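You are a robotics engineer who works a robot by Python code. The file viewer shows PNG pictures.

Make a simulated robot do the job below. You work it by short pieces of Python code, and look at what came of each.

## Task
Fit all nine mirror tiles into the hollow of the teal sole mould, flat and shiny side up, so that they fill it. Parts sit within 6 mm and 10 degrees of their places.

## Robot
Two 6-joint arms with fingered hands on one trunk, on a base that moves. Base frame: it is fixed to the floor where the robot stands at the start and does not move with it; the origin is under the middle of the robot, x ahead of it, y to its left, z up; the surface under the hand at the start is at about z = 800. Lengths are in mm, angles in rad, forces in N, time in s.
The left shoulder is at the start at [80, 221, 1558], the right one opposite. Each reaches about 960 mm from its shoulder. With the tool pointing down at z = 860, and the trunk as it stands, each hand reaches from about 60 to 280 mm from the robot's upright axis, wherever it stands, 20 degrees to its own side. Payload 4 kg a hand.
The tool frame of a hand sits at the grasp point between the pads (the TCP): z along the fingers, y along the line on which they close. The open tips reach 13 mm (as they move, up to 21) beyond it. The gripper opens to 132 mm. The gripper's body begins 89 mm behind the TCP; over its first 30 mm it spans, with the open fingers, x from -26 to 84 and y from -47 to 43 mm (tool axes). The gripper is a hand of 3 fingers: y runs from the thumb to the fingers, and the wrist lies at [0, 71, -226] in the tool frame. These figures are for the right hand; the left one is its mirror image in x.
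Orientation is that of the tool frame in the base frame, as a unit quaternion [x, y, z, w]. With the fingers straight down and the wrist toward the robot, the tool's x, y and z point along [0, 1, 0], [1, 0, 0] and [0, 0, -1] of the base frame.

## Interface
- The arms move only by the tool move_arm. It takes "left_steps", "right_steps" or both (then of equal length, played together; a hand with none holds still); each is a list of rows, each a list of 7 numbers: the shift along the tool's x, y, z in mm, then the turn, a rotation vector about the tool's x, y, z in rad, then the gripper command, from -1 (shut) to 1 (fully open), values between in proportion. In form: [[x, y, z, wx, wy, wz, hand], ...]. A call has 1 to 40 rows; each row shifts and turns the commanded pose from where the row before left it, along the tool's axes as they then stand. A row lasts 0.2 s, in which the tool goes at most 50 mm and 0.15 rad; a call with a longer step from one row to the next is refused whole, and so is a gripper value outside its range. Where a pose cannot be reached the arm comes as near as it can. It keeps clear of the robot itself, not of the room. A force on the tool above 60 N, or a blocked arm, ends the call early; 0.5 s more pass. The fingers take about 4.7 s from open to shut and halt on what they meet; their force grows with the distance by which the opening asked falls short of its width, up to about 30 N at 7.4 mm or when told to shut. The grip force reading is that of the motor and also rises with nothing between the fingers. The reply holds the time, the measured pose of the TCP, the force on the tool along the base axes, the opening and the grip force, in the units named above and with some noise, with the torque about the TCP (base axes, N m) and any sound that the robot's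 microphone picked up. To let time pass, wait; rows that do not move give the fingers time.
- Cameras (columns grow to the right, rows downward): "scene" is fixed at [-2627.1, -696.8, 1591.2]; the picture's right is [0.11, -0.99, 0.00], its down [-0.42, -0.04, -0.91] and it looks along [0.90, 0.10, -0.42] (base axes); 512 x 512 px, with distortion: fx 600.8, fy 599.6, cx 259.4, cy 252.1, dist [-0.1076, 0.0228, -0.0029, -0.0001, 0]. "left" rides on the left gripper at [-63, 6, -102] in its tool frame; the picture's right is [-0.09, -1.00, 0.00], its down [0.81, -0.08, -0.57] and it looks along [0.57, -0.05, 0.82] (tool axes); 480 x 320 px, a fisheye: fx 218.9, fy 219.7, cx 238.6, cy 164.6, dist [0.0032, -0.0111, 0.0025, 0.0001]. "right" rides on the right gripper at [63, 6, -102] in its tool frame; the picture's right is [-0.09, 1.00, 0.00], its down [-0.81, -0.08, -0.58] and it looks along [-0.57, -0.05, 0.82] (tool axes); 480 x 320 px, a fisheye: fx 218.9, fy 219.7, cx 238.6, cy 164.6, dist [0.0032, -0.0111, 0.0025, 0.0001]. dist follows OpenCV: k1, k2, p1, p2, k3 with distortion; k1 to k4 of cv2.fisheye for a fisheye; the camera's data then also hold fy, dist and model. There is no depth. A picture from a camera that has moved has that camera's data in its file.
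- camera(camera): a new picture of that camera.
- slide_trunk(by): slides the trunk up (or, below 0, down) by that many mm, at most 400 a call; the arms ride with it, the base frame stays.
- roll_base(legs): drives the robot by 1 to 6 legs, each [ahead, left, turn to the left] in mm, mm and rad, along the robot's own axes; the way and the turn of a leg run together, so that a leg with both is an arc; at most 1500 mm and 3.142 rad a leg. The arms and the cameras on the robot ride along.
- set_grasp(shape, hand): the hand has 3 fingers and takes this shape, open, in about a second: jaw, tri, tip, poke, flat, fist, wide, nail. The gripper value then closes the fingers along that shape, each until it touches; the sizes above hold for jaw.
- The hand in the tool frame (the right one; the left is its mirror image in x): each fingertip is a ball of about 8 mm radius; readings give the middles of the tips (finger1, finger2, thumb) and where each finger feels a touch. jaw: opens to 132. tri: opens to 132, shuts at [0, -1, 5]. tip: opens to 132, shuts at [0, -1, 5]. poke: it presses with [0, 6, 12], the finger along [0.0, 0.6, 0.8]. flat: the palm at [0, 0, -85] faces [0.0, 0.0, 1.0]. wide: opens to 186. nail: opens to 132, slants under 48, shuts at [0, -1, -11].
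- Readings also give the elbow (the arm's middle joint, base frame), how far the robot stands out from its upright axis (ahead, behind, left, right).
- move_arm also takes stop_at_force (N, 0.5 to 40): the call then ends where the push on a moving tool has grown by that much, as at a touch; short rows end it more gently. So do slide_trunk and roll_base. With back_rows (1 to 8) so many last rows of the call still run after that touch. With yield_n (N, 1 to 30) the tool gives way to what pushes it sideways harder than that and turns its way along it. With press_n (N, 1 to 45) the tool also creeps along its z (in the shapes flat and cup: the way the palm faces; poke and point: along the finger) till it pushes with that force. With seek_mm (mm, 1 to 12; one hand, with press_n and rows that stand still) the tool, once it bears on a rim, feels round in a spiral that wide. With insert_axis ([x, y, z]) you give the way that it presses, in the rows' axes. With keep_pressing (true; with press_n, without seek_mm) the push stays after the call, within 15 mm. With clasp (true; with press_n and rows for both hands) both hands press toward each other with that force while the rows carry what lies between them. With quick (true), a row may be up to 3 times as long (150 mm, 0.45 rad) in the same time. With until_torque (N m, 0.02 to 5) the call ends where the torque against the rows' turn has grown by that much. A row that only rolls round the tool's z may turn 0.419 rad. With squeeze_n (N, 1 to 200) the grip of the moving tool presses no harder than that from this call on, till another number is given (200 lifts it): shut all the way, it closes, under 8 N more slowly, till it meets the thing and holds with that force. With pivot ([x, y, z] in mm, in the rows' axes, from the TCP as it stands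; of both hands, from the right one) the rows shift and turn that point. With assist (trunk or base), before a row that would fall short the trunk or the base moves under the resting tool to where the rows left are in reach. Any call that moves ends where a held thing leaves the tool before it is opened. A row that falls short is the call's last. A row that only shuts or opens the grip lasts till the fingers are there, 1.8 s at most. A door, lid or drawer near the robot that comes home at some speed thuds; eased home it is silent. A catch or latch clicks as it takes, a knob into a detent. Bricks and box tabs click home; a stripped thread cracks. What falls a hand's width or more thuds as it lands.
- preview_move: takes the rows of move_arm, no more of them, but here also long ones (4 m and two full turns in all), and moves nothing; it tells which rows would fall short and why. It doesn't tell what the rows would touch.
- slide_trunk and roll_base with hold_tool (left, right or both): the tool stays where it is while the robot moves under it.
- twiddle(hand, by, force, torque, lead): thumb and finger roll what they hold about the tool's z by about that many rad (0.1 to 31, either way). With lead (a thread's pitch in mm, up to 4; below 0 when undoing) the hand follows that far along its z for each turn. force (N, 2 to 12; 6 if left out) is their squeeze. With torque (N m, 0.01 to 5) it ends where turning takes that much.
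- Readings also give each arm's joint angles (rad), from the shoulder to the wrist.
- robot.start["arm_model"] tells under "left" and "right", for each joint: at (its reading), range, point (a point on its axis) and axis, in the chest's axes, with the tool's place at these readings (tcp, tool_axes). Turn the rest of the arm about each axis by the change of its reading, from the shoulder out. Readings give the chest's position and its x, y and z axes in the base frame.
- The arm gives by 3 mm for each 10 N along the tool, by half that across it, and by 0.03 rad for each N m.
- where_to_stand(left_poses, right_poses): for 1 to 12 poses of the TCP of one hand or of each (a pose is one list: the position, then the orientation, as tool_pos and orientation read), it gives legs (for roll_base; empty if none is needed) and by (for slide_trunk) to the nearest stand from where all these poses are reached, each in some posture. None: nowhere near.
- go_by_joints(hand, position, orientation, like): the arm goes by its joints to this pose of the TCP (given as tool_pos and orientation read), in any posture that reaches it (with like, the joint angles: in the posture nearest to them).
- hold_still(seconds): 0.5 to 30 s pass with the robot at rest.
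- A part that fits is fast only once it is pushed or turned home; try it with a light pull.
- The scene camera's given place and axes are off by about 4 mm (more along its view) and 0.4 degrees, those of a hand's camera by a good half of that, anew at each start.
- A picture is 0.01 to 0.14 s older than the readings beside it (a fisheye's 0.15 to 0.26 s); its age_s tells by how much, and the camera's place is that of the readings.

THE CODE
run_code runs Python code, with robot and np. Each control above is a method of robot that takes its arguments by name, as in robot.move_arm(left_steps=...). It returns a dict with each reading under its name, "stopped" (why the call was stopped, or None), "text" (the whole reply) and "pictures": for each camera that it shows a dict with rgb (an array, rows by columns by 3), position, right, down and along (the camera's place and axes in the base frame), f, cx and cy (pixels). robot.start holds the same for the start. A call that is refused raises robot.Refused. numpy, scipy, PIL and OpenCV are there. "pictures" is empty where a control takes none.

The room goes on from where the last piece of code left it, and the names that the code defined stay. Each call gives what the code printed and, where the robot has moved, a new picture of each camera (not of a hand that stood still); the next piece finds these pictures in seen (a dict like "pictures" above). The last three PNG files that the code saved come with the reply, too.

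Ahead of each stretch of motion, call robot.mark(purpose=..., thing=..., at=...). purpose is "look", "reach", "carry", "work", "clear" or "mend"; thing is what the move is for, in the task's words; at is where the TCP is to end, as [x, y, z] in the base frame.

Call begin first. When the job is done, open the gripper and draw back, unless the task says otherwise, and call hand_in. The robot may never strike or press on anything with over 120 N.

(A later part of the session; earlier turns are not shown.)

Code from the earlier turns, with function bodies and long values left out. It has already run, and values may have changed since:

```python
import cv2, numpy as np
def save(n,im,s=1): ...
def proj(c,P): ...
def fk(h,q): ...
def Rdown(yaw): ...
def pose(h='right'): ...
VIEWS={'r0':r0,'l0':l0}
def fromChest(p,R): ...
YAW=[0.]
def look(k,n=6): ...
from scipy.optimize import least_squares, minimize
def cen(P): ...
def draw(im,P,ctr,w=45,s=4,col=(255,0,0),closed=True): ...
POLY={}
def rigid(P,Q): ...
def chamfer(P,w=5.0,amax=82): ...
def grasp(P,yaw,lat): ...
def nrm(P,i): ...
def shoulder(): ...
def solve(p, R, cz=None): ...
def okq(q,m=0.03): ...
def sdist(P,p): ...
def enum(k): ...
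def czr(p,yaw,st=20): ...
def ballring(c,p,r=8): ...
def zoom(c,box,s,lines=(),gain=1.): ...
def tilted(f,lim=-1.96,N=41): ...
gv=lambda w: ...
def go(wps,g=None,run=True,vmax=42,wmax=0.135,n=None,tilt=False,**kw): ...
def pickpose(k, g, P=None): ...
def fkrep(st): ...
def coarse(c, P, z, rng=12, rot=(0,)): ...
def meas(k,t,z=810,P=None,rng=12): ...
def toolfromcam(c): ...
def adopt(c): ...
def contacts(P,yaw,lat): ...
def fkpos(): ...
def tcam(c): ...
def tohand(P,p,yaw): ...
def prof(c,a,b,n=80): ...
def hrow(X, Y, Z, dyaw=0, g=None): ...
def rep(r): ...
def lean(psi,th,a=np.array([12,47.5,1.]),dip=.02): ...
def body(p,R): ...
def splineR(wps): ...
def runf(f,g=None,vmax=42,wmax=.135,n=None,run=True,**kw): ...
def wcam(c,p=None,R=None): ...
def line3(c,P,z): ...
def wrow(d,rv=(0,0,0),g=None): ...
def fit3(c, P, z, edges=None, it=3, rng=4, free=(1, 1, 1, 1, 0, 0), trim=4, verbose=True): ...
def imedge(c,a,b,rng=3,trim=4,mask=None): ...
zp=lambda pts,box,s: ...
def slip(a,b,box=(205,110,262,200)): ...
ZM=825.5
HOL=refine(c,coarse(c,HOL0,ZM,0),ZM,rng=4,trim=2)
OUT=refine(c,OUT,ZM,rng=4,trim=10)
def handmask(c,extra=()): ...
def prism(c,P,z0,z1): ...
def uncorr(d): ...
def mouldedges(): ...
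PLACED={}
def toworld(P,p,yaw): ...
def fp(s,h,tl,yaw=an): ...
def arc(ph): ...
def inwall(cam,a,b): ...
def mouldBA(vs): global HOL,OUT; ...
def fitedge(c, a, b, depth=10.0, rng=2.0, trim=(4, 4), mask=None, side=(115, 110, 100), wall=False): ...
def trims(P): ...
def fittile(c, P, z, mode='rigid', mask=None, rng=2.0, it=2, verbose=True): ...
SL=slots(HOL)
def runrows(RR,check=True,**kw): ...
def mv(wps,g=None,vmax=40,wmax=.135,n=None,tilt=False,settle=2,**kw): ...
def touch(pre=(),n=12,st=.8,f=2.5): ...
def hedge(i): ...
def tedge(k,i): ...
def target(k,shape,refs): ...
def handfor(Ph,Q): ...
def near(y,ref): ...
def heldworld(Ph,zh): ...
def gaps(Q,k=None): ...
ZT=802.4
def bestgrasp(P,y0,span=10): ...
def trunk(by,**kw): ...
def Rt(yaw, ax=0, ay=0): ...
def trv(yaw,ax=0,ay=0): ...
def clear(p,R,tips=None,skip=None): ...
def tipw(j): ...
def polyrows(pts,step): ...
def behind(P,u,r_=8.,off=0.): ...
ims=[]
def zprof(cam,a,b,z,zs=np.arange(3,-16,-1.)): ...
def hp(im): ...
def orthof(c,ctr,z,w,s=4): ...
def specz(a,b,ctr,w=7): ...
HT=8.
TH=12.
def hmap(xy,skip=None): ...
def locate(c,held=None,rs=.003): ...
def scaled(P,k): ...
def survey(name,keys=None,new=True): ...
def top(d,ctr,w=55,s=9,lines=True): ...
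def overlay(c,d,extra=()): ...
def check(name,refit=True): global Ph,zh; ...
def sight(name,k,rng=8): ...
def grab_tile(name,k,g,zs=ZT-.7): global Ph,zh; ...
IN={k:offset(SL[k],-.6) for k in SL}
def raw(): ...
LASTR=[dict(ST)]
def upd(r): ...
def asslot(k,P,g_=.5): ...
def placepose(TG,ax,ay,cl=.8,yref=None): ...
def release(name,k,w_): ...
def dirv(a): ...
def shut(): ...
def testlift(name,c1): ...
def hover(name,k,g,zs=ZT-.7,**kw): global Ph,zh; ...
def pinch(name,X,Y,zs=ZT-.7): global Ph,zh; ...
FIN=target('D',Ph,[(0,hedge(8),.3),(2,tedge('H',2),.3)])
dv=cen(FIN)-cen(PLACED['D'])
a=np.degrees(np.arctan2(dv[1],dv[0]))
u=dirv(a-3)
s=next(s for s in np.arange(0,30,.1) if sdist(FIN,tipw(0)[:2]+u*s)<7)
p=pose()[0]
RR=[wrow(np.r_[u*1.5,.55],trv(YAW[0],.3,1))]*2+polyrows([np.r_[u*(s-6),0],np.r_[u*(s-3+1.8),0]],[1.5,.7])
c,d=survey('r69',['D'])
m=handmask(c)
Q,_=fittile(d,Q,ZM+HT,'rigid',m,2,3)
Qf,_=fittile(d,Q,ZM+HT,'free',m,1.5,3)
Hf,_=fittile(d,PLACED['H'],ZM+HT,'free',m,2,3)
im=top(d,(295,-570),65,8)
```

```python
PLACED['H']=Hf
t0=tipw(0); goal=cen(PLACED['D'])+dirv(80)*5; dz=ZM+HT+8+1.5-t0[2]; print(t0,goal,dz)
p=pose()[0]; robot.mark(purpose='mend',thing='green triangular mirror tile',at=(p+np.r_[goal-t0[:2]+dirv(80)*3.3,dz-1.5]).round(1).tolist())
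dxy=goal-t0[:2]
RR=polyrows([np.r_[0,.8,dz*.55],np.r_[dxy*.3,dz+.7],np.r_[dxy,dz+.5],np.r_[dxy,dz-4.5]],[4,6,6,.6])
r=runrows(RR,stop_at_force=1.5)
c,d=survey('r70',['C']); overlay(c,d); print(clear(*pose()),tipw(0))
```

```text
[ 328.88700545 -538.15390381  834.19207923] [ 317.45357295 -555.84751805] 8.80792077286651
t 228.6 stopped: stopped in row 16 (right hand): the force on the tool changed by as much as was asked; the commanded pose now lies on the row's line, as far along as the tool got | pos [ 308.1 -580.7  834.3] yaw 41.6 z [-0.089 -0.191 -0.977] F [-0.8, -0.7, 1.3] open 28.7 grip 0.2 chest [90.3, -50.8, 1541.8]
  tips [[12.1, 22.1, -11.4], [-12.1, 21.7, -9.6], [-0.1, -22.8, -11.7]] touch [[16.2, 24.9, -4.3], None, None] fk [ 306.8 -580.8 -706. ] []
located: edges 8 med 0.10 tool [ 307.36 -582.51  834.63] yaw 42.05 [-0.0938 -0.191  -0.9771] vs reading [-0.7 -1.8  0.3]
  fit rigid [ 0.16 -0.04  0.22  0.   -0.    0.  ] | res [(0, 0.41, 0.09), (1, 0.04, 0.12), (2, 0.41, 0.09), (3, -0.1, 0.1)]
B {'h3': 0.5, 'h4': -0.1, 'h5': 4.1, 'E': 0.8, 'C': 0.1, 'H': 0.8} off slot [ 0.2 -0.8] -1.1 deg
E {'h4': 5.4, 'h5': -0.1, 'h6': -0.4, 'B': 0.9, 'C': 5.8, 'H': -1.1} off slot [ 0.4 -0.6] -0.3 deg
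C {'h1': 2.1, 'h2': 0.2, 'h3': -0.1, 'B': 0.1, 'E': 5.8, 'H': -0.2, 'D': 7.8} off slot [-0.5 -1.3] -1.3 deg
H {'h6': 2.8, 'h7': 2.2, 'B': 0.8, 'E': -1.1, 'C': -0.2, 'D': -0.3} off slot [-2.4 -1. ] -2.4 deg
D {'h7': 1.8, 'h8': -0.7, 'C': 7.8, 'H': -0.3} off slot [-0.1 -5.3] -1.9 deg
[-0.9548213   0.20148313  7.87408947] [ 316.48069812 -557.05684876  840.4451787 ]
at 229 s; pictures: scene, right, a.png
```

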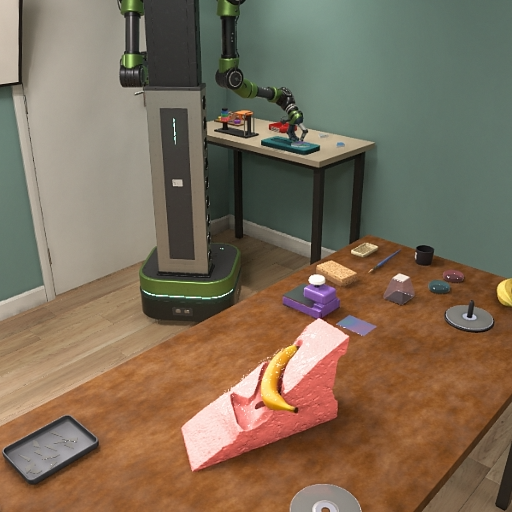

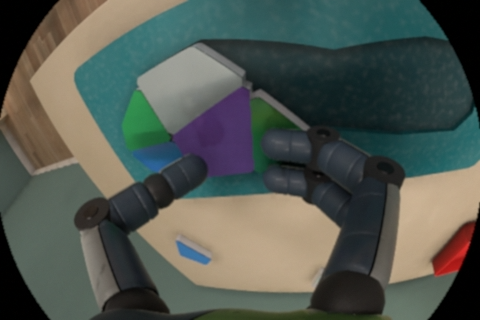

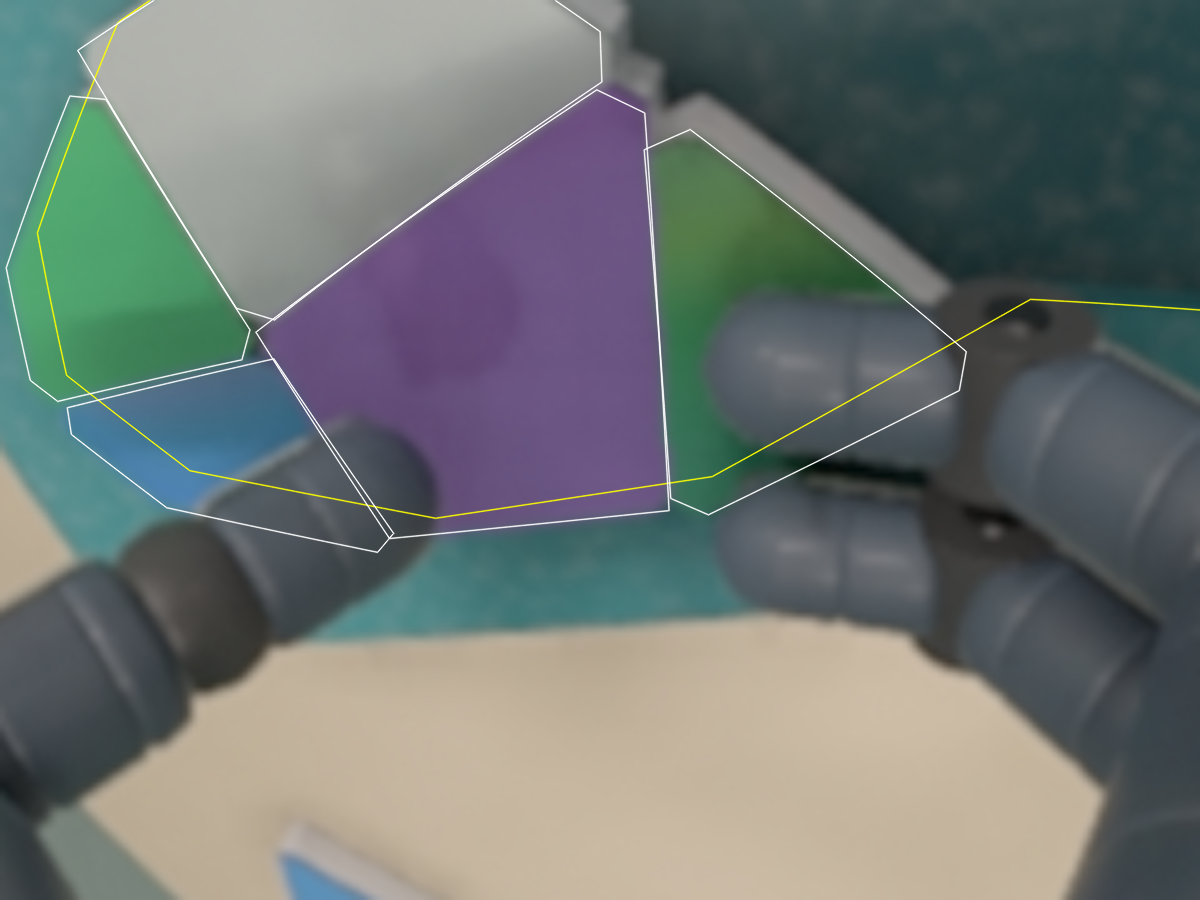

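```python
u=dirv(85)
runrows([wrow(np.r_[u*.8,0])]*4+[wrow([0,0,0])]*2,stop_at_force=4)
PLACED['D']=PLACED['D']+u*2
c=look('r71'); d=locate(c); m=handmask(c)
Q,_=fittile(d,coarse(d,PLACED['D'],ZM+HT,2.5),ZM+HT,'rigid',m,1.5,3); PLACED['D']=Q; print(cen(Q)-cen(SL['D']),gaps(Q,'D')); overlay(c,d)
```

```text
t 230.0 stopped: None | pos [ 308.4 -577.7  835. ] yaw 41.3 z [-0.09  -0.191 -0.978] F [-0.2, -1.0, 1.3] open 28.7 grip 0.1 chest [90.3, -50.9, 1541.8]
  tips [[11.2, 22.4, -9.8], [-12.1, 21.7, -9.6], [-0.1, -22.8, -11.7]] touch [[14.8, 25.9, -2.5], None, None] fk [ 307.7 -576.9 -705.2] []
located: edges 8 med 0.09 tool [ 307.91 -578.94  835.34] yaw 42.02 [-0.0943 -0.1918 -0.9769] vs reading [-0.5 -1.2  0.3]
  fit rigid [ 0.01 -0.22 -0.42  0.   -0.   -0.  ] | res [(1, 0.0, 0.08), (2, 0.01, 0.12)]
[ 0.09412937 -5.02196596] {'h7': 1.5, 'h8': -1.1, 'C': 7.9, 'H': 0.2}
at 230 s; pictures: scene, right, a.png
```

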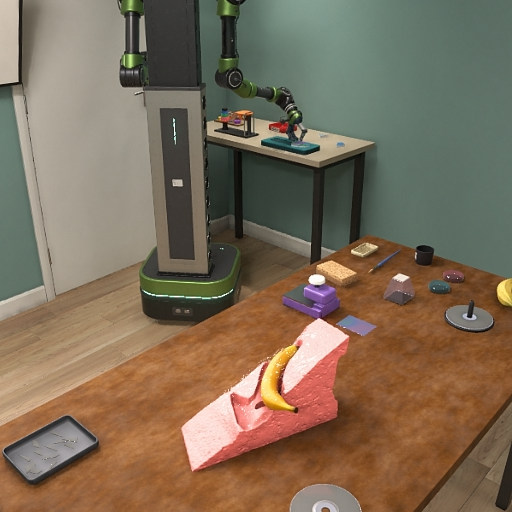

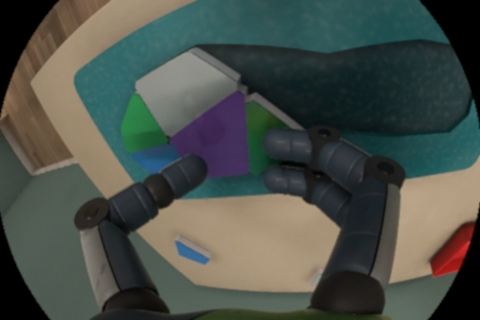

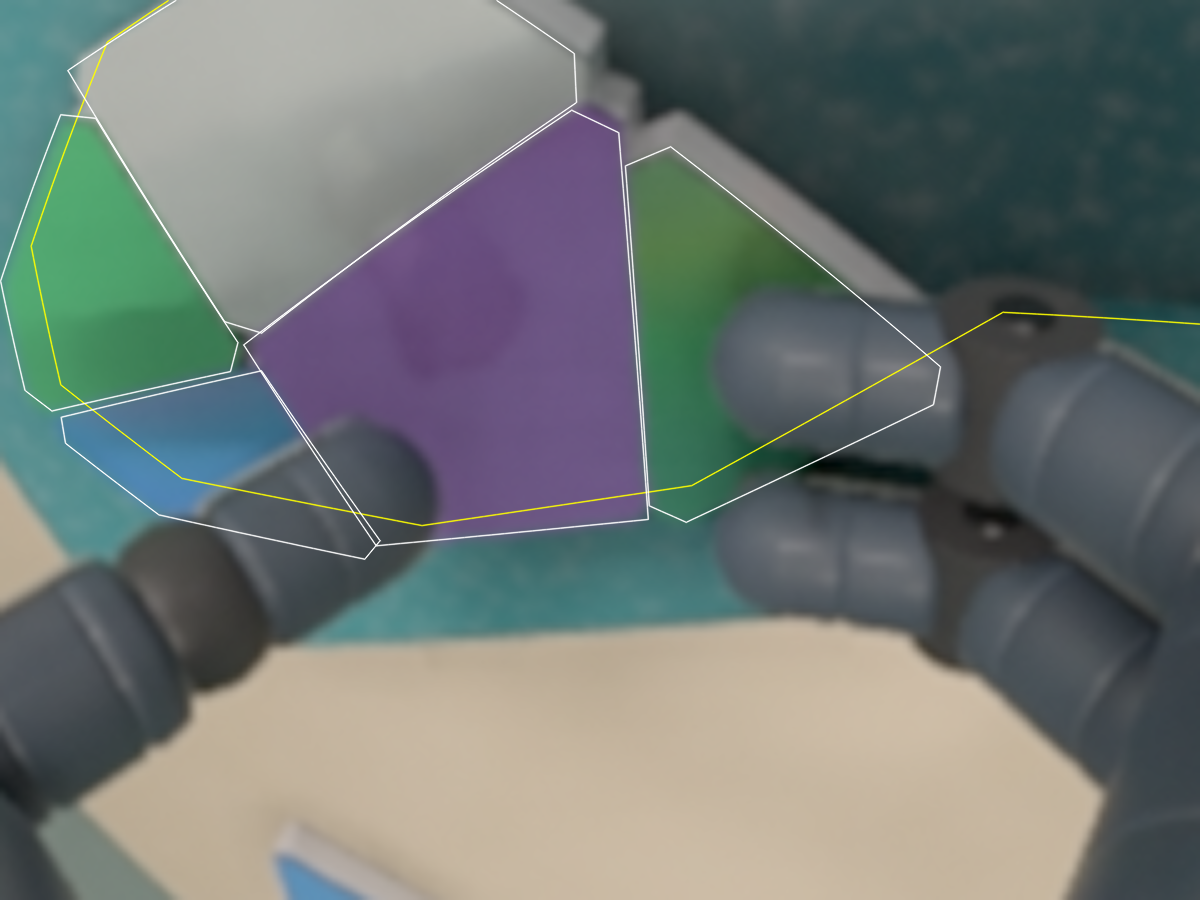

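```python
u=dirv(88)
runrows([wrow([0,0,0])]*3+[wrow(np.r_[u*.8,0])]*4+[wrow([0,0,0])]*2,press_n=3)
PLACED['D']=PLACED['D']+u*1.5
c=look('r72'); d=locate(c); m=handmask(c)
Q,_=fittile(d,coarse(d,PLACED['D'],ZM+HT,2.5),ZM+HT,'rigid',m,1.5,3); PLACED['D']=Q; print(cen(Q)-cen(SL['D']),gaps(Q,'D')); overlay(c,d); print(LASTR[0].get('right_mean force'))
```

```text
t 232.2 stopped: None | pos [ 309.4 -575.1  834.1] yaw 41.3 z [-0.087 -0.19  -0.978] F [0.5, -0.6, 2.5] open 28.3 grip 0.1 chest [90.4, -50.7, 1541.3]
  tips [[12.1, 21.0, -10.4], [-12.1, 21.7, -9.6], [-0.1, -22.8, -11.7]] touch [[13.6, 23.7, -4.0], None, None] fk [ 308.2 -573.9 -706.3] []
located: edges 9 med 0.09 tool [ 307.93 -576.12  834.29] yaw 42.02 [-0.0934 -0.1907 -0.9772] vs reading [-1.5 -1.   0.2]
  fit rigid [ 0.27 -0.25 -0.01  0.   -0.   -0.  ] | res [(1, 0.0, 0.09), (2, 0.0, 0.12)]
[-0.08249045 -4.77628546] {'h7': 2.4, 'h8': -0.8, 'C': 7.7, 'H': 0.3}
[0.03, -0.37, 2.49]
at 232 s; pictures: scene, a.png
```

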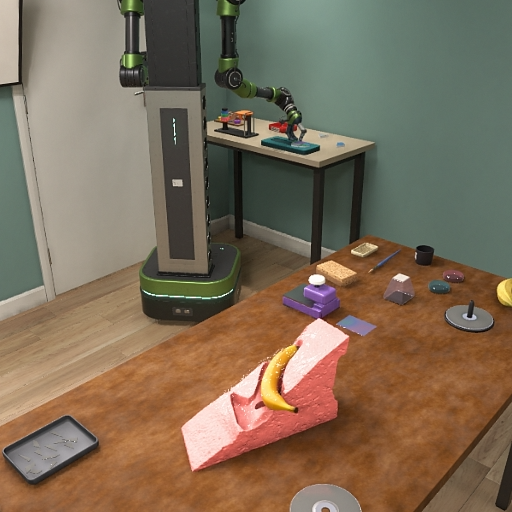

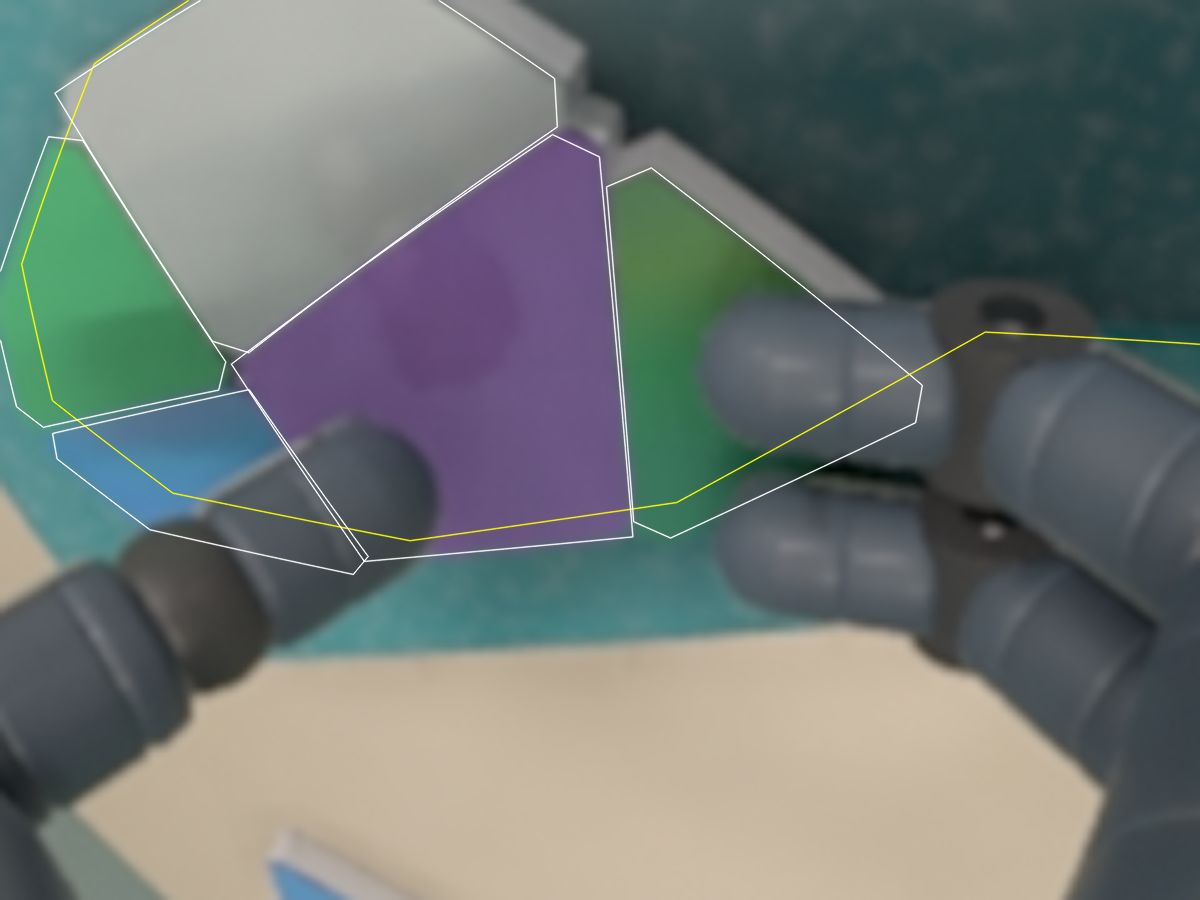

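```python
hc=PLACED['H'][2]; print(hc,chamfer(PLACED['D'],5,88).round(1))
t0=tipw(0); st=hc+9.2*dirv(-12)-dirv(72)*9; print(t0,st,sdist(PLACED['H'],st),sdist(chamfer(PLACED['D'],5,88),st))
p,R=pose(); dxy=st-t0[:2]
for dz in (-4,-5,-6,-7): print(dz,clear(p+np.r_[dxy,dz],R).round(1),t0[2]+dz-ZM)
print(OUT.round(1))
```

```text
[ 323.19628678 -586.31321222] [[ 321.7 -584.2]
 [ 326.6 -583.1]
 [ 334.7 -550. ]
 [ 331.6 -546.1]
 [ 294.8 -546.3]
 [ 292.8 -550.9]]
[ 316.16220717 -551.58457783  839.35522172] [ 329.41409176 -596.78550842] 11.22675561664213 14.017558939967621
-4 [ 2.   3.  11.5] 9.855221720592567
-5 [ 1.   2.  10.5] 8.855221720592567
-6 [-0.   1.   9.5] 7.855221720592567
-7 [-1.  -0.   8.5] 6.855221720592567
[[ 177.6 -614.5]
 [ 280.9 -690.6]
 [ 451.4 -459.3]
 [ 348.9 -383.3]]
at 232 s; pictures: none, as the robot has not moved
```

```python
robot.mark(purpose='mend',thing='green triangular mirror tile',at=(p+np.r_[dxy+dirv(80)*9,-5.5]).round(1).tolist())
RR=polyrows([np.r_[dxy*.03,3],np.r_[dxy*.9+[2,0],3],np.r_[dxy+[.5,0],-1],np.r_[dxy,-5.5]],[4,9,4,1.6])+[wrow([0,0,0])]*2
runrows(RR,stop_at_force=4)
c=look('r73'); d=locate(c); overlay(c,d); t0=tipw(0); print(t0,st,sdist(PLACED['H'],t0[:2]),sdist(chamfer(PLACED['D'],5,88),t0[:2]),clear(*pose()))
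```

```text
t 235.6 stopped: None | pos [ 322.  -621.6  827.2] yaw 41.5 z [-0.09  -0.193 -0.977] F [0.2, 0.2, -1.2] open 29.0 grip 0.1 chest [90.0, -51.2, 1542.4]
  tips [[12.0, 23.3, -10.0], [-12.1, 21.7, -9.6], [-0.1, -22.8, -11.7]] touch None fk [ 321.1 -619.5 -712. ] []
located: edges 6 med 0.06 tool [ 320.46 -620.69  828.57] yaw 41.95 [-0.0931 -0.1945 -0.9765] vs reading [-1.5  0.9  1.4]
[ 330.43516039 -594.79726986  832.70631234] [ 329.41409176 -596.78550842] 10.865156666669293 12.3649639485469 [-0.69368766  1.22022011  9.84912413]
at 236 s; pictures: scene, right, a.png
```

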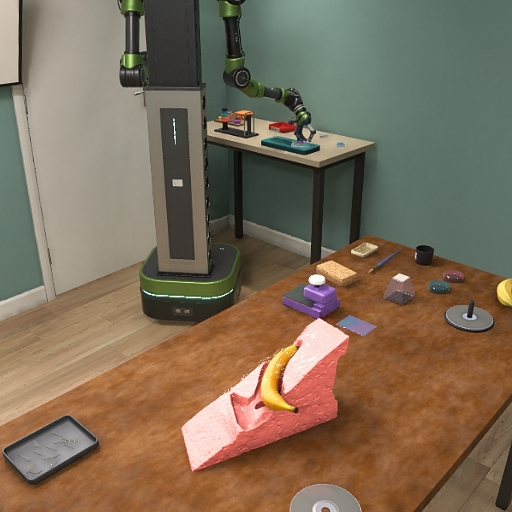

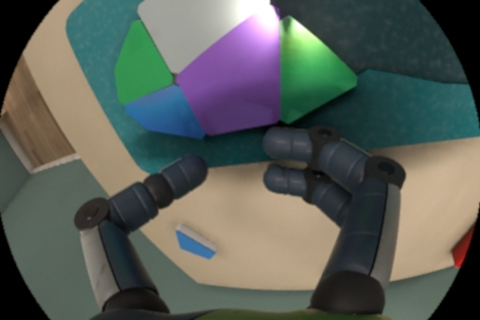

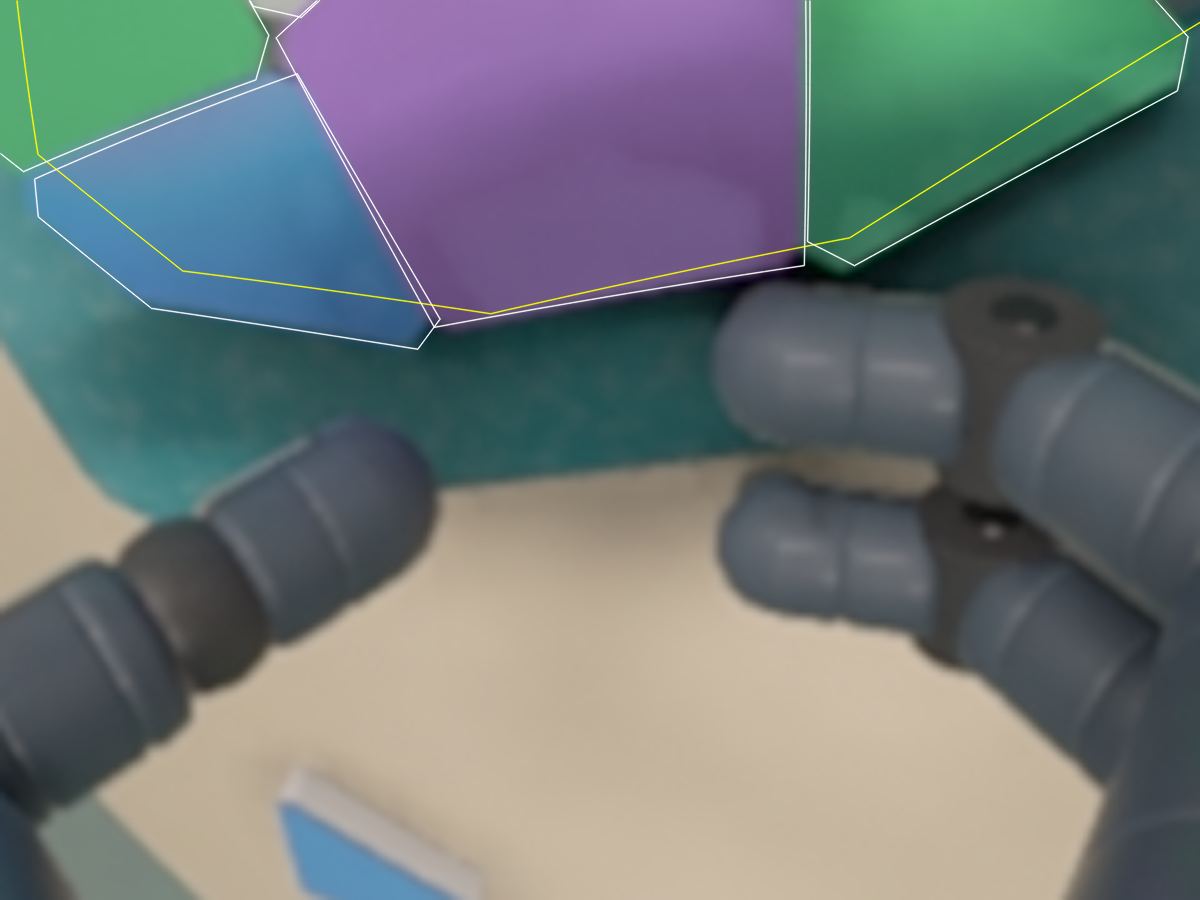

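```python
u=dirv(85)
runrows([wrow(np.r_[u*1.2,.1])]*6+[wrow([0,0,0])]*2,stop_at_force=3)
c=look('r74'); d=locate(c); m=handmask(c)
Q,_=fittile(d,coarse(d,PLACED['D']+[-.5,2],ZM+HT,3,(-4,-2,0,2,4)),ZM+HT,'rigid',m,1.5,3); PLACED['D']=Q; print(cen(Q)-cen(SL['D']),np.degrees(rigid(SL['D'],Q)[0]),gaps(Q,'D'))
im=top(d,(295,-570),65,8); 
for k in SL: draw(im,SL[k],(295,-570),65,8,(255,255,255))
save('a.png',im)
```

```text
t 237.4 stopped: None | pos [ 322.2 -612.4  828.5] yaw 41.5 z [-0.09  -0.191 -0.978] F [0.0, 0.2, 0.0] open 29.0 grip 0.1 chest [90.0, -51.2, 1542.4]
  tips [[12.0, 23.3, -10.0], [-12.1, 21.7, -9.6], [-0.1, -22.8, -11.7]] touch None fk [ 322.2 -612.  -711. ] []
located: edges 6 med 0.06 tool [ 320.9  -613.66  828.46] yaw 41.97 [-0.0909 -0.1935 -0.9769] vs reading [-1.3 -1.3 -0. ]
  fit rigid [ 0.18  0.01 -0.09 -0.   -0.   -0.  ] | res [(0, -0.02, 0.09), (1, -0.04, 0.16), (2, -0.1, 0.13)]
[-1.90169825 -2.76360101] -1.0808240720045756 {'h7': 5.6, 'h8': 1.7, 'C': 5.4, 'H': -0.3}
at 237 s; pictures: scene, right, a.png
```

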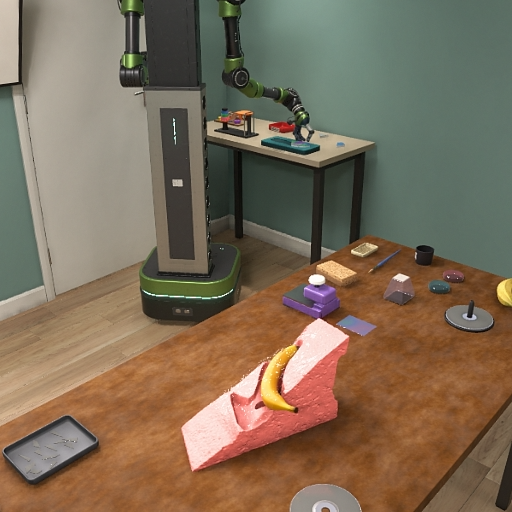

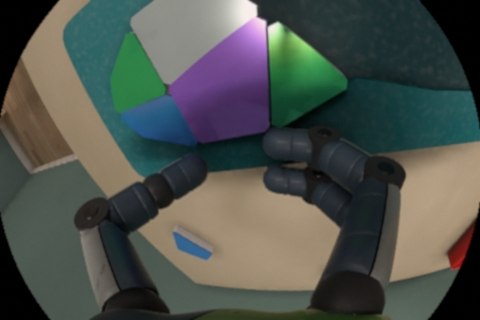

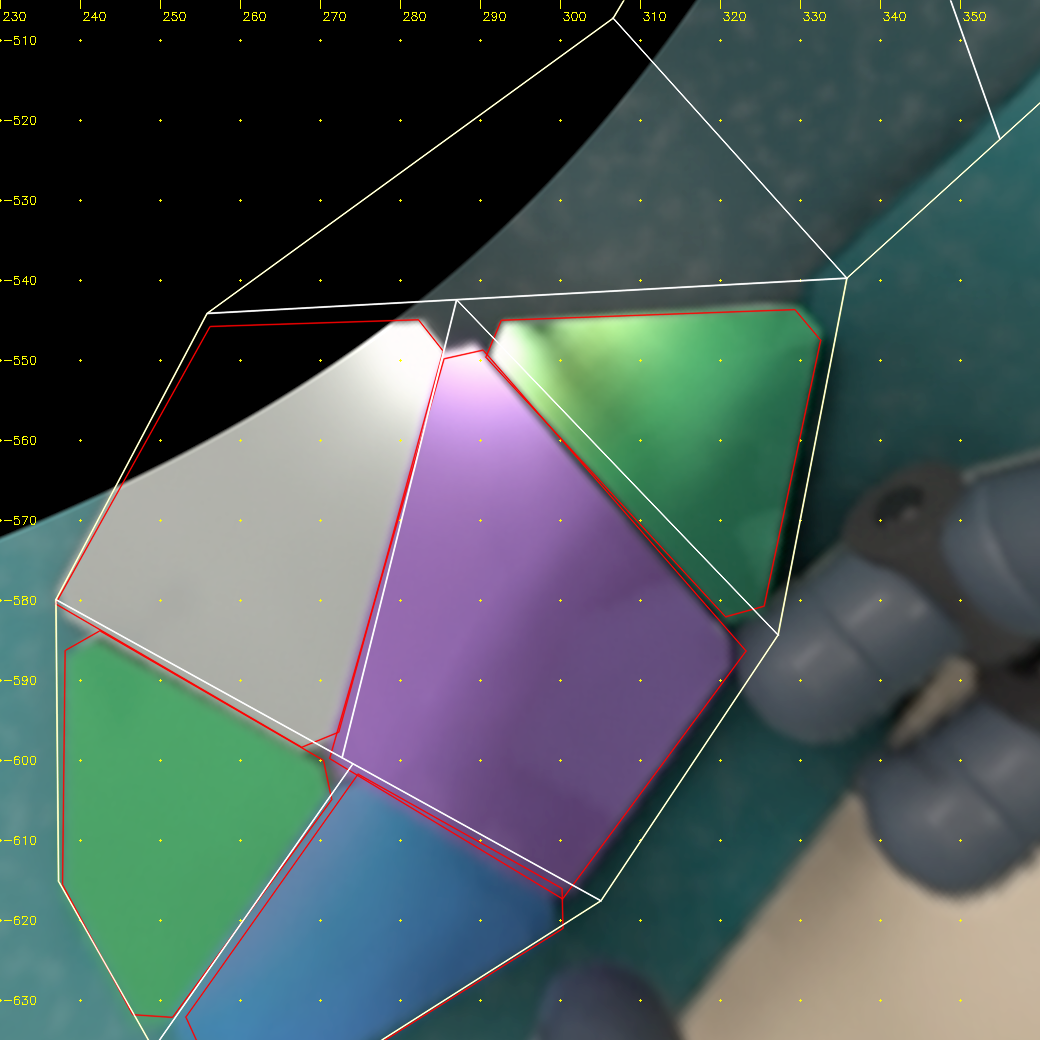

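```python
X=np.array([[911.,-224,812]]); L=[]
for k,v in VIEWS.items():
    if k[0]!='r': continue
    w=wcam(v); uv=proj(w,X)[0]; dist=np.linalg.norm(np.array(w['position'])-X[0])
    if 5<uv[0]<475 and 5<uv[1]<315 and np.hypot(uv[0]-238,uv[1]-164)<235: L.append((round(dist),k,uv.round()))
L.sort(key=lambda a:a[0]); print(L)
ims=[]
for dist,k,uv in L[:6]:
    x0=int(np.clip(uv[0]-70,0,340)); y0=int(np.clip(uv[1]-70,0,180)); im=zoom(VIEWS[k],(x0,y0,x0+140,y0+140),4,[],1.3); cv2.putText(im,k,(5,20),0,.7,(255,255,0),2); ims.append(im)
while len(ims)<6: ims.append(ims[-1]*0)
save('a.png',np.vstack([np.hstack(ims[:3]),np.hstack(ims[3:])]))
gI=grasp(IN['I'],-87,8); print(gI, pickpose('I',gI), POLY['I'].round(1))
```

```text
Traceback (most recent call last):
  File "code115", line 4, in <module>
    w=wcam(v); uv=proj(w,X)[0]; dist=np.linalg.norm(np.array(w['position'])-X[0])
  File "code39", line 16, in wcam
    if p is None: p,R=np.array(c['st']['right_tool_pos']),Rot.from_quat(c['st']['right_orientation']).as_matrix()
                               ~^^^^^^
KeyError: 'st'
at 237 s; pictures: none, as the robot has not moved
```

```python
L=[]
for k,v in VIEWS.items():
    w=wcam(v) if 'st' in v and k[0]=='r' else v; uv=proj(w,X)[0]; dist=np.linalg.norm(np.array(w['position'])-X[0])
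    if 5<uv[0]<475 and 5<uv[1]<315 and np.hypot(uv[0]-238,uv[1]-164)<235: L.append((round(dist),k,uv.round(),np.round(w['position'])))
L.sort(key=lambda a:a[0]); print(L)
ims=[]
for dist,k,uv,_ in L[:6]:
    x0=int(np.clip(uv[0]-70,0,340)); y0=int(np.clip(uv[1]-70,0,180)); im=zoom(VIEWS[k],(x0,y0,x0+140,y0+140),4,[],1.3); cv2.putText(im,k+f' {x0},{y0}',(5,20),0,.7,(255,255,0),2); ims.append(im)
while len(ims)<6: ims.append(ims[-1]*0)
save('a.png',np.vstack([np.hstack(ims[:3]),np.hstack(ims[3:])]))
gI=grasp(IN['I'],-87,8); print(gI, pickpose('I',gI), POLY['I'].round(1))
```

```text
[(258, 'r48b', array([389., 259.]), array([ 698., -339.,  901.])), (263, 'r49', array([384., 251.]), array([ 696., -338.,  912.])), (263, 'r50', array([384., 251.]), array([ 696., -338.,  912.])), (265, 'r48a', array([383., 248.]), array([ 696., -338.,  917.])), (295, 'r7', array([116., 267.]), array([708., -40., 919.])), (295, 'r8', array([115., 265.]), array([709., -38., 921.])), (296, 'r6', array([117., 264.]), array([708., -40., 923.])), (321, 'r5', array([120., 238.]), array([706., -31., 965.])), (339, 'r17', array([104., 211.]), array([686., -48., 995.])), (348, 'r16', array([107., 211.]), array([ 678.,  -49., 1002.])), (356, 'r13', array([171., 201.]), array([634.,  -3., 849.])), (357, 'r47', array([332., 165.]), array([ 697., -329., 1077.])), (358, 'r12', array([169., 194.]), array([636.,  -1., 862.])), (358, 'r14', array([171., 200.]), array([634.,  -1., 850.])), (360, 'r15', array([170., 193.]), array([633.,  -1., 861.])), (364, 'r9', array([143., 195.]), array([ 709.,  -37., 1051.])), (365, 'r10', array([143., 194.]), array([ 709.,  -37., 1052.])), (379, 'l1', array([66., 18.]), array([ 656., -185., 1090.])), (385, 'r11', array([151., 217.]), array([ 673.,  -28., 1042.])), (511, 'r4',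 array([166., 139.]), array([ 707.,  -31., 1239.])), (720, 'r3', array([470., 184.]), array([ 291., -494., 1059.])), (874, 'r56', array([146., 297.]), array([ 441., -916., 1063.])), (877, 'r30', array([ 53., 191.]), array([ 175., -685.,  934.]))]
{'tcp': array([ 307.32521677, -524.42996217]), 'w': np.float64(33.25731779974288), 'dif': np.float64(-0.0623372129267743), 'mu': 0.0078125, 'balls': [array([ 320.27034752, -547.88209701]), array([ 296.90567889, -549.16901017]), array([ 306.01008438, -499.33574123])], 'yaw': -87, 'lat': 8} (array([ 913.43032437, -233.72667809]), np.float64(-200.36614592484688)) [[ 888.2 -253.5]
 [ 929.6 -239.1]
 [ 915.8 -180.5]]
at 237 s; pictures: a.png
```

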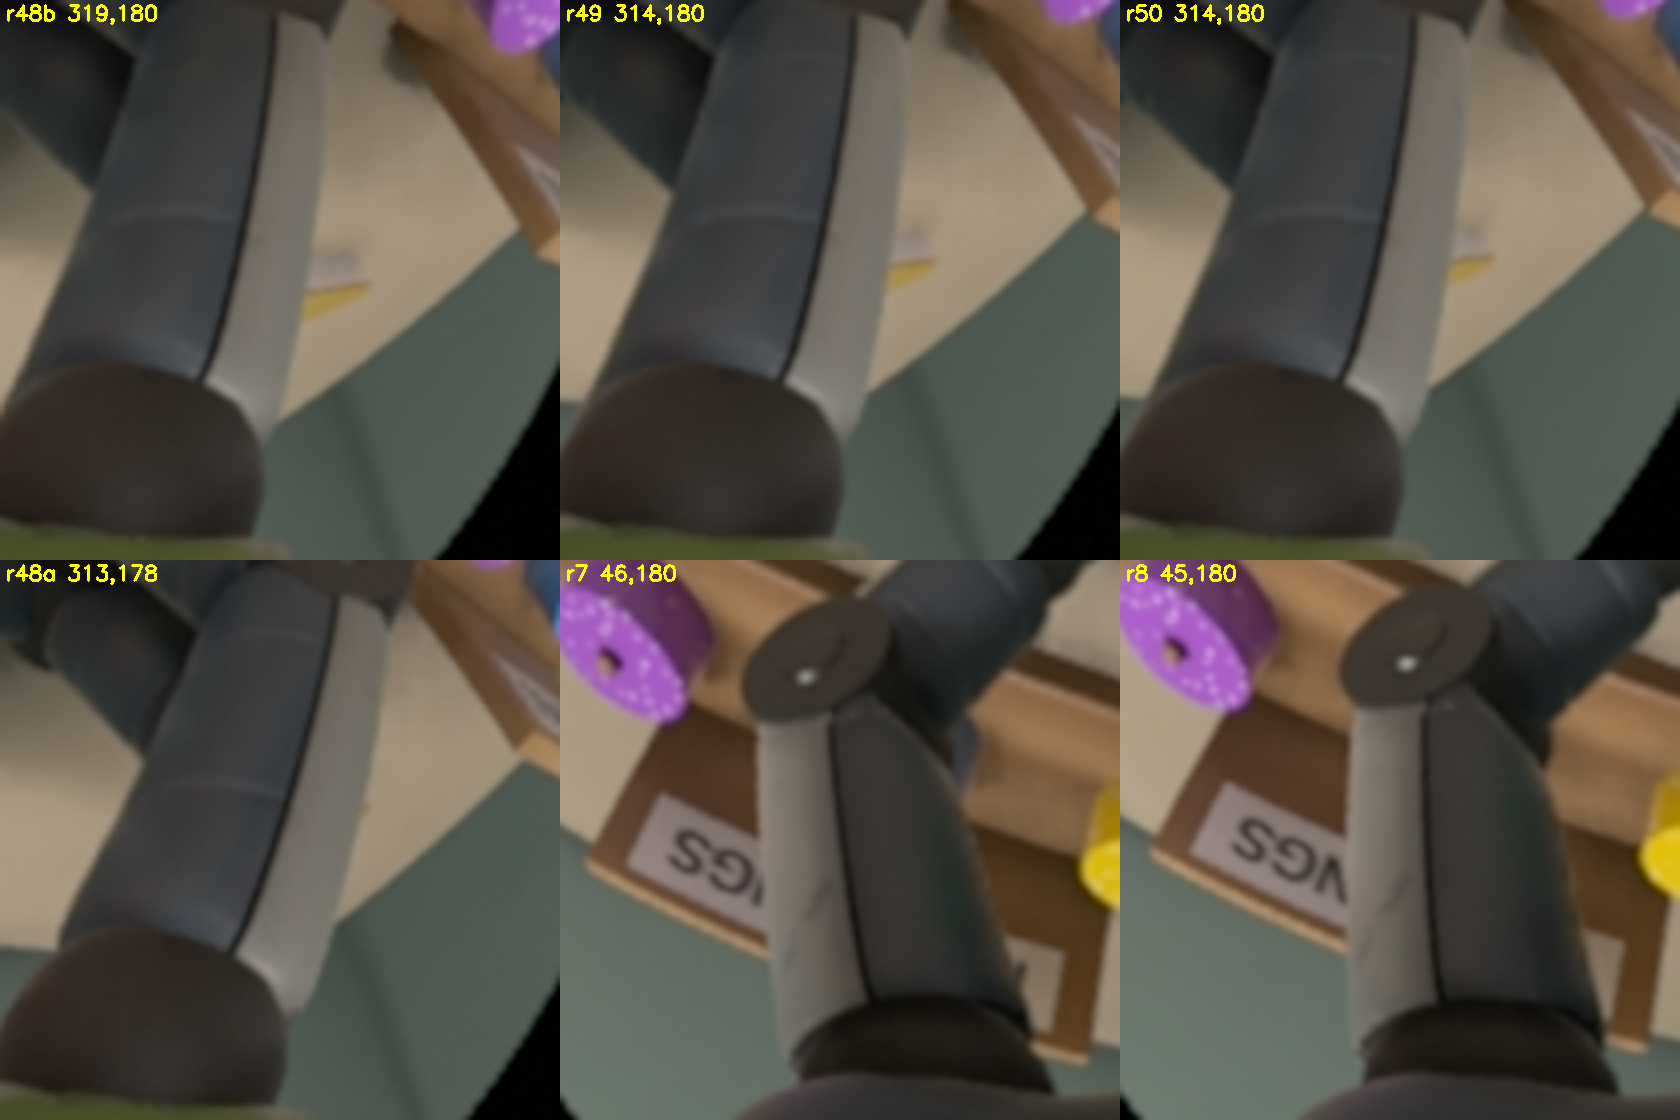

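```python
def tri2(obs,x0):
    s=least_squares(lambda x:np.concatenate([proj(wcam(VIEWS[k]),x[None])[0]-uv for k,uv in obs]),x0); return s.x.round(1),s.fun.round(1)
print(tri2([('r48b',(454,245.5)),('r49',(447.8,233.8)),('r7',(53.5,257)),('r8',(53.3,254.5))],np.array([820,-230,865.])))
ims=[]
for k in ('r4','r47','r9'):
    v=VIEWS[k]; w=wcam(v) if 'st' in v else v; uv=proj(w,np.array([[860,-200,830.]]))[0]
    x0=int(np.clip(uv[0]-70,0,340)); y0=int(np.clip(uv[1]-70,0,180)); im=zoom(v,(x0,y0,x0+140,y0+140),4,[],1.3); cv2.putText(im,k+f' {x0},{y0}',(5,20),0,.7,(255,255,0),2); ims.append(im)
save('a.png',np.hstack(ims))
print(shoulder()); print(LASTR[0]['text'])
```

```text
(array([ 819.9, -218.3,  860.7]), array([ 1.3, -1.3, -2. , -0. , -0. ,  0.9, -0.5,  0.9]))
[ 165.92979 -269.43006 1542.92991]
t: 237.4
left_tool_pos: [445.0, 187.0, 997.4]
left_orientation: [0.554, 0.784, 0.209, 0.188]
left_force: [-0.2, 0.1, -0.3]
left_mean force: [-0.25, 0.0, -0.14]
left_ft_torque: [0.02, 0.02, 0.0]
left_opening: 131.9
left_grip_force: 0.2
left_shape: jaw
left_fingertips: [[-11.8, 73.0, 5.0], [11.6, 74.3, 5.1], [-0.4, -74.9, 4.2]]
left_joint angles: [0.054, -0.457, 0.0, 2.243, 0.101, -1.894, 0.293]
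left_elbow: [40.7, 162.7, 1189.4]
right_tool_pos: [322.2, -612.4, 828.5]
right_orientation: [0.405, 0.908, -0.106, -0.002]
right_force: [0.0, 0.2, 0.0]
right_mean force: [-0.02, -0.18, 0.29]
right_ft_torque: [-0.04, -0.01, 0.01]
right_opening: 29.0
right_grip_force: 0.1
right_shape: nail
right_fingertips: [[12.0, 23.3, -10.0], [-12.1, 21.7, -9.6], [-0.1, -22.8, -11.7]]
right_joint angles: [0.84, -0.052, 0.0, 1.347, -0.929, -1.34, -1.292]
right_elbow: [181.4, -283.1, 1164.1]
right joints allow a turn about the tool's z of: [4.712, -1.222]
trunk travel left (down, up): [-795.0, 45.0]
robot x, y, heading: [89.0, -50.2, -0.001]
stands out: [432.0, 290.0, 296.0, 611.0]
chest position: [90.0, -51.2, 1542.4]
chest axes: [[1.0, -0.0017, -0.0008], [0.0017, 1.0, 0.0005], [0.0008, -0.0005, 1.0]]
at 237 s; pictures: a.png
```

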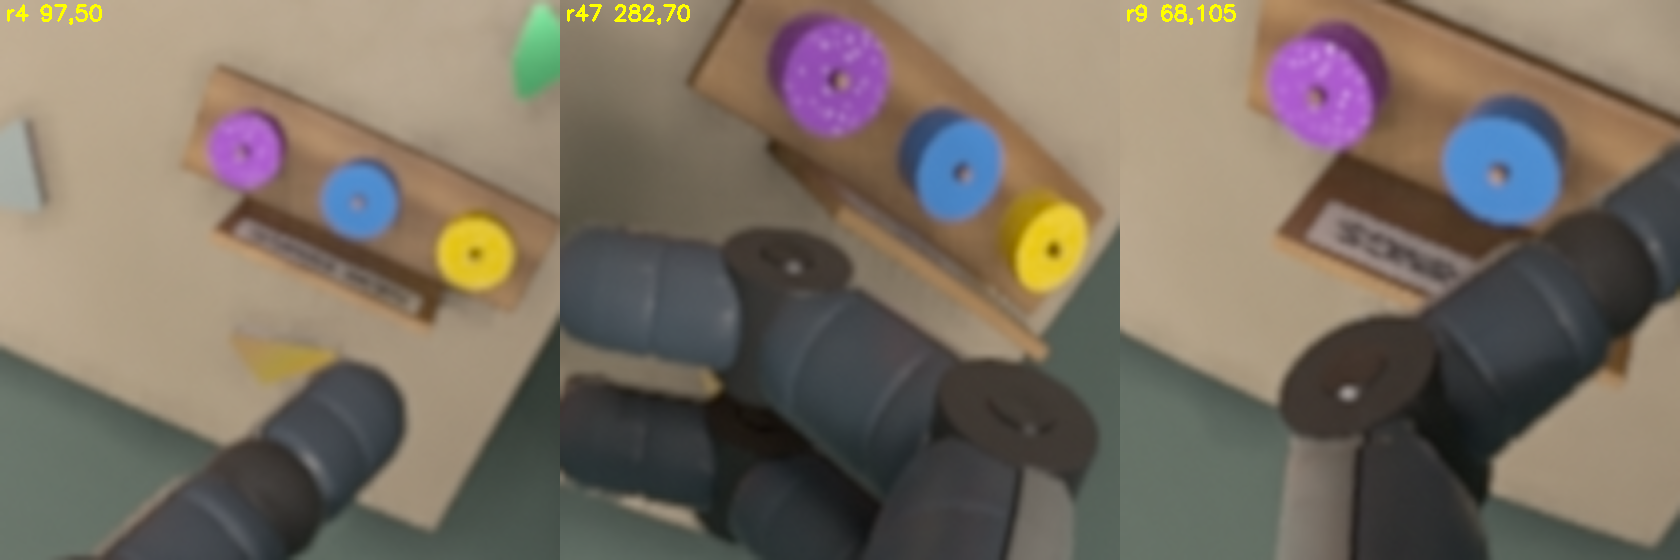

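```python
t,y=pickpose('I',gI); y=near(y,160)
for z in (797,885): print(czr(np.r_[t,z],y,5))
for cz in (1200,1220,1240):
  for z in (797,885):
    q=solve(np.r_[t,z],Rdown(y),cz)
    if q is None: continue
    P_,Q_,pts,_=fk('right',q); print(cz,z,q.round(2),[ (fromChest(pp,np.eye(3))[0]+[0,0,cz-1542.4]).round() for pp in pts[[3,5]]])
```

```text
(1145, 1240)
(1145, 1330)
1200 797 [-0.09  1.02  0.    0.61 -0.33 -1.01 -2.61] [array([ 505., -239., 1038.]), array([ 847., -209., 1023.])]
1200 885 [-0.09  1.06  0.    0.8  -0.3  -1.23 -2.69] [array([ 510., -239., 1049.]), array([ 847., -209., 1111.])]
1220 797 [-0.09  1.03  0.    0.53 -0.35 -0.95 -2.58] [array([ 507., -239., 1062.]), array([ 847., -209., 1023.])]
1220 885 [-0.09  1.04  0.    0.78 -0.3  -1.19 -2.67] [array([ 507., -239., 1064.]), array([ 847., -209., 1111.])]
1240 797 [-0.09  1.07  0.    0.4  -0.37 -0.86 -2.54] [array([ 512., -239., 1094.]), array([ 847., -209., 1023.])]
1240 885 [-0.09  1.03  0.    0.74 -0.31 -1.14 -2.66] [array([ 506., -239., 1080.]), array([ 847., -209., 1111.])]
at 237 s; pictures: none, as the robot has not moved
```

```python
raw(); p=pose()[0]; y0=YAW[0]
robot.mark(purpose='reach',thing='gold triangular mirror tile',at=[round(t[0],1),round(t[1],1),799.])
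mv([(p+[5,-3,12],y0,trv(y0,11,4)),((385,-585,905),y0+22,trv(y0,5,2)),((680,-410,1110),115),((t[0]-3,t[1]-3,1212),y)],g=gv(44),vmax=45)
trunk(-322,stop_at_force=6) if False else trunk(-322)
c,w,P=sight('r75','I',12)
```

```text
t 243.0 stopped: None | pos [ 910.8 -234.1 1212.8] yaw 159.3 z [ 0.004 -0.009 -1.   ] F [-0.4, 0.6, -0.3] open 43.4 grip 0.0 chest [92.9, -49.3, 1543.4]
  tips [[11.0, 30.1, -9.8], [-12.0, 28.9, -9.0], [-0.3, -31.1, -12.4]] touch None fk [ 906.8 -232.9 -325.2] []
t 247.5 stopped: None | pos [ 909.4 -235.1  889.5] yaw 159.3 z [ 0.004 -0.009 -1.   ] F [0.1, -0.3, 1.2] open 43.4 grip 0.0 chest [92.3, -49.6, 1219.4]
  tips [[11.0, 30.1, -9.8], [-12.0, 28.9, -9.0], [-0.3, -31.1, -12.4]] touch None fk [ 906.  -233.1 -324.9] []
  fit rigid [-0.34 -0.43 -0.62 -0.   -0.   -0.  ] | res [(0, -0.2, 0.18), (1, -0.32, 0.17), (2, -1.15, 0.22)]
  fit free <47> 44.3 <98> 57.3 <35> 77.1  area 1255 | res [(0, 0.0, 0.14), (1, -0.01, 0.16), (2, -0.01, 0.2)]
  slot     <51> 43.7 <96> 62.8 <33> 80.1  area 1364
at 248 s; pictures: scene, right, left, a.png
```

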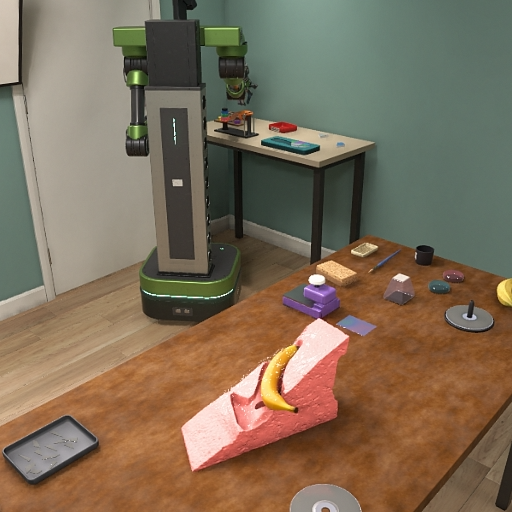

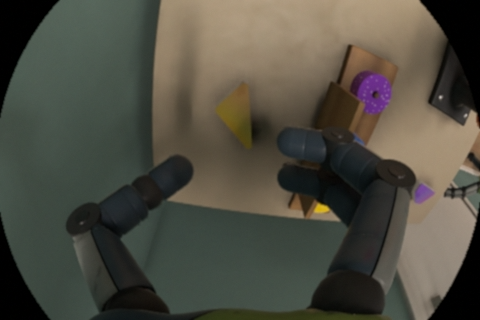

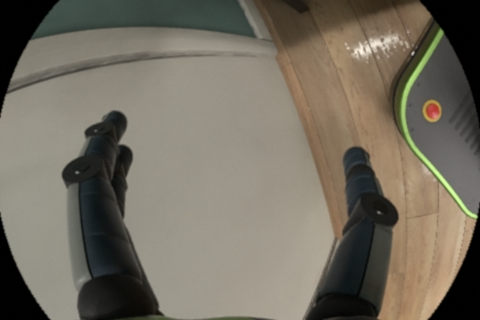

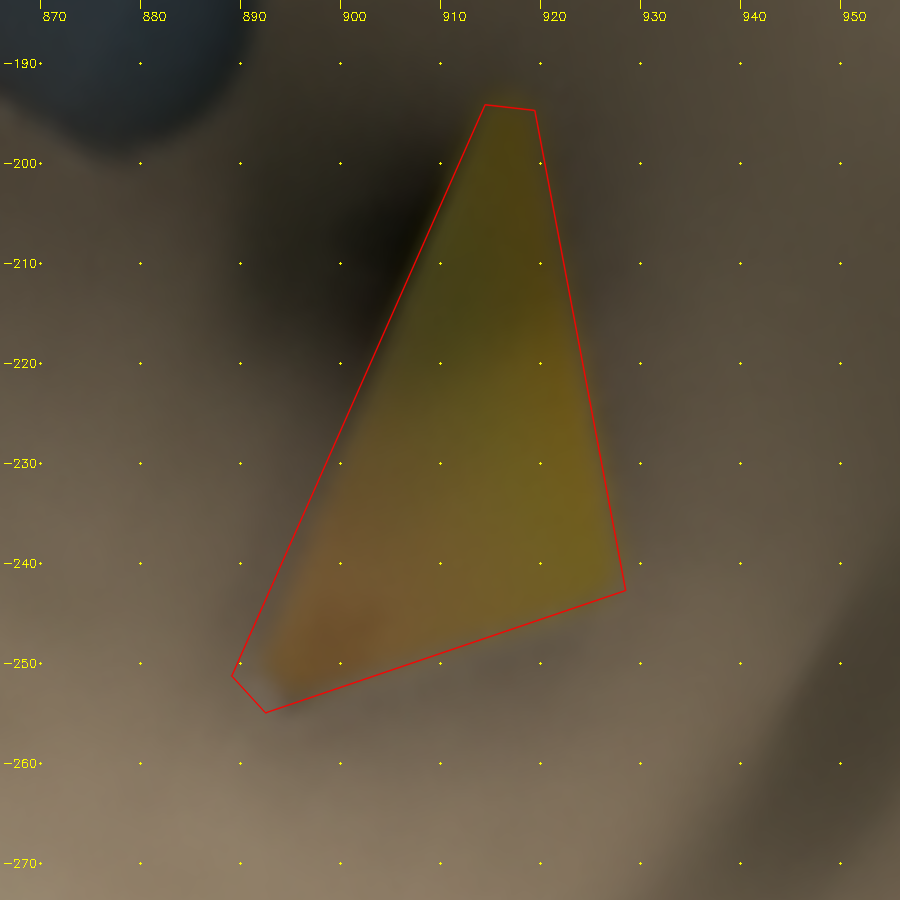

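```python
P=asslot('I',np.array([[890.8,-255],[928,-242.5],[918,-183]]),.8); P,_=fittile(w,P,ZT+TH-.7,'rigid',handmask(c),1.2); POLY['I']=P; print(P.round(1))
def edgegrasp(P,off=0.):
    e=P[0]-P[2]; yaw=np.degrees(np.arctan2(e[1],e[0]))-90; ey=dirv(yaw); ex=dirv(yaw+90); wd=(P[0]-P[1])@ey
    return dict(yaw=yaw,tcp=P[1]+ey*(wd/2+.5)+ex*off,w=wd)
g=edgegrasp(P,-.7); print(g)
box=toworld(np.array([[-65,-23],[66,-23],[66,23],[-65,23]]),g['tcp'],g['yaw'])
save('a.png',zoom(c,(100,20,440,260),4,[(line3(w,box,861),(255,255,0)),(line3(w,box,ZT),(0,255,255)),(line3(w,P,ZT+TH-.7),(255,0,0))],1.4))
```

```text
fit rigid [-0.19 -0.87  0.27 -0.   -0.   -0.  ] | res [(0, -0.09, 0.15), (1, -0.23, 0.17), (2, -0.28, 0.2)]
[[ 890.  -255.5]
 [ 929.3 -242.8]
 [ 917.  -184.8]]
{'yaw': np.float64(-200.86179647659833), 'tcp': array([ 914.03071333, -236.24230988]), 'w': np.float64(32.19136409080755)}
at 248 s; pictures: a.png
```

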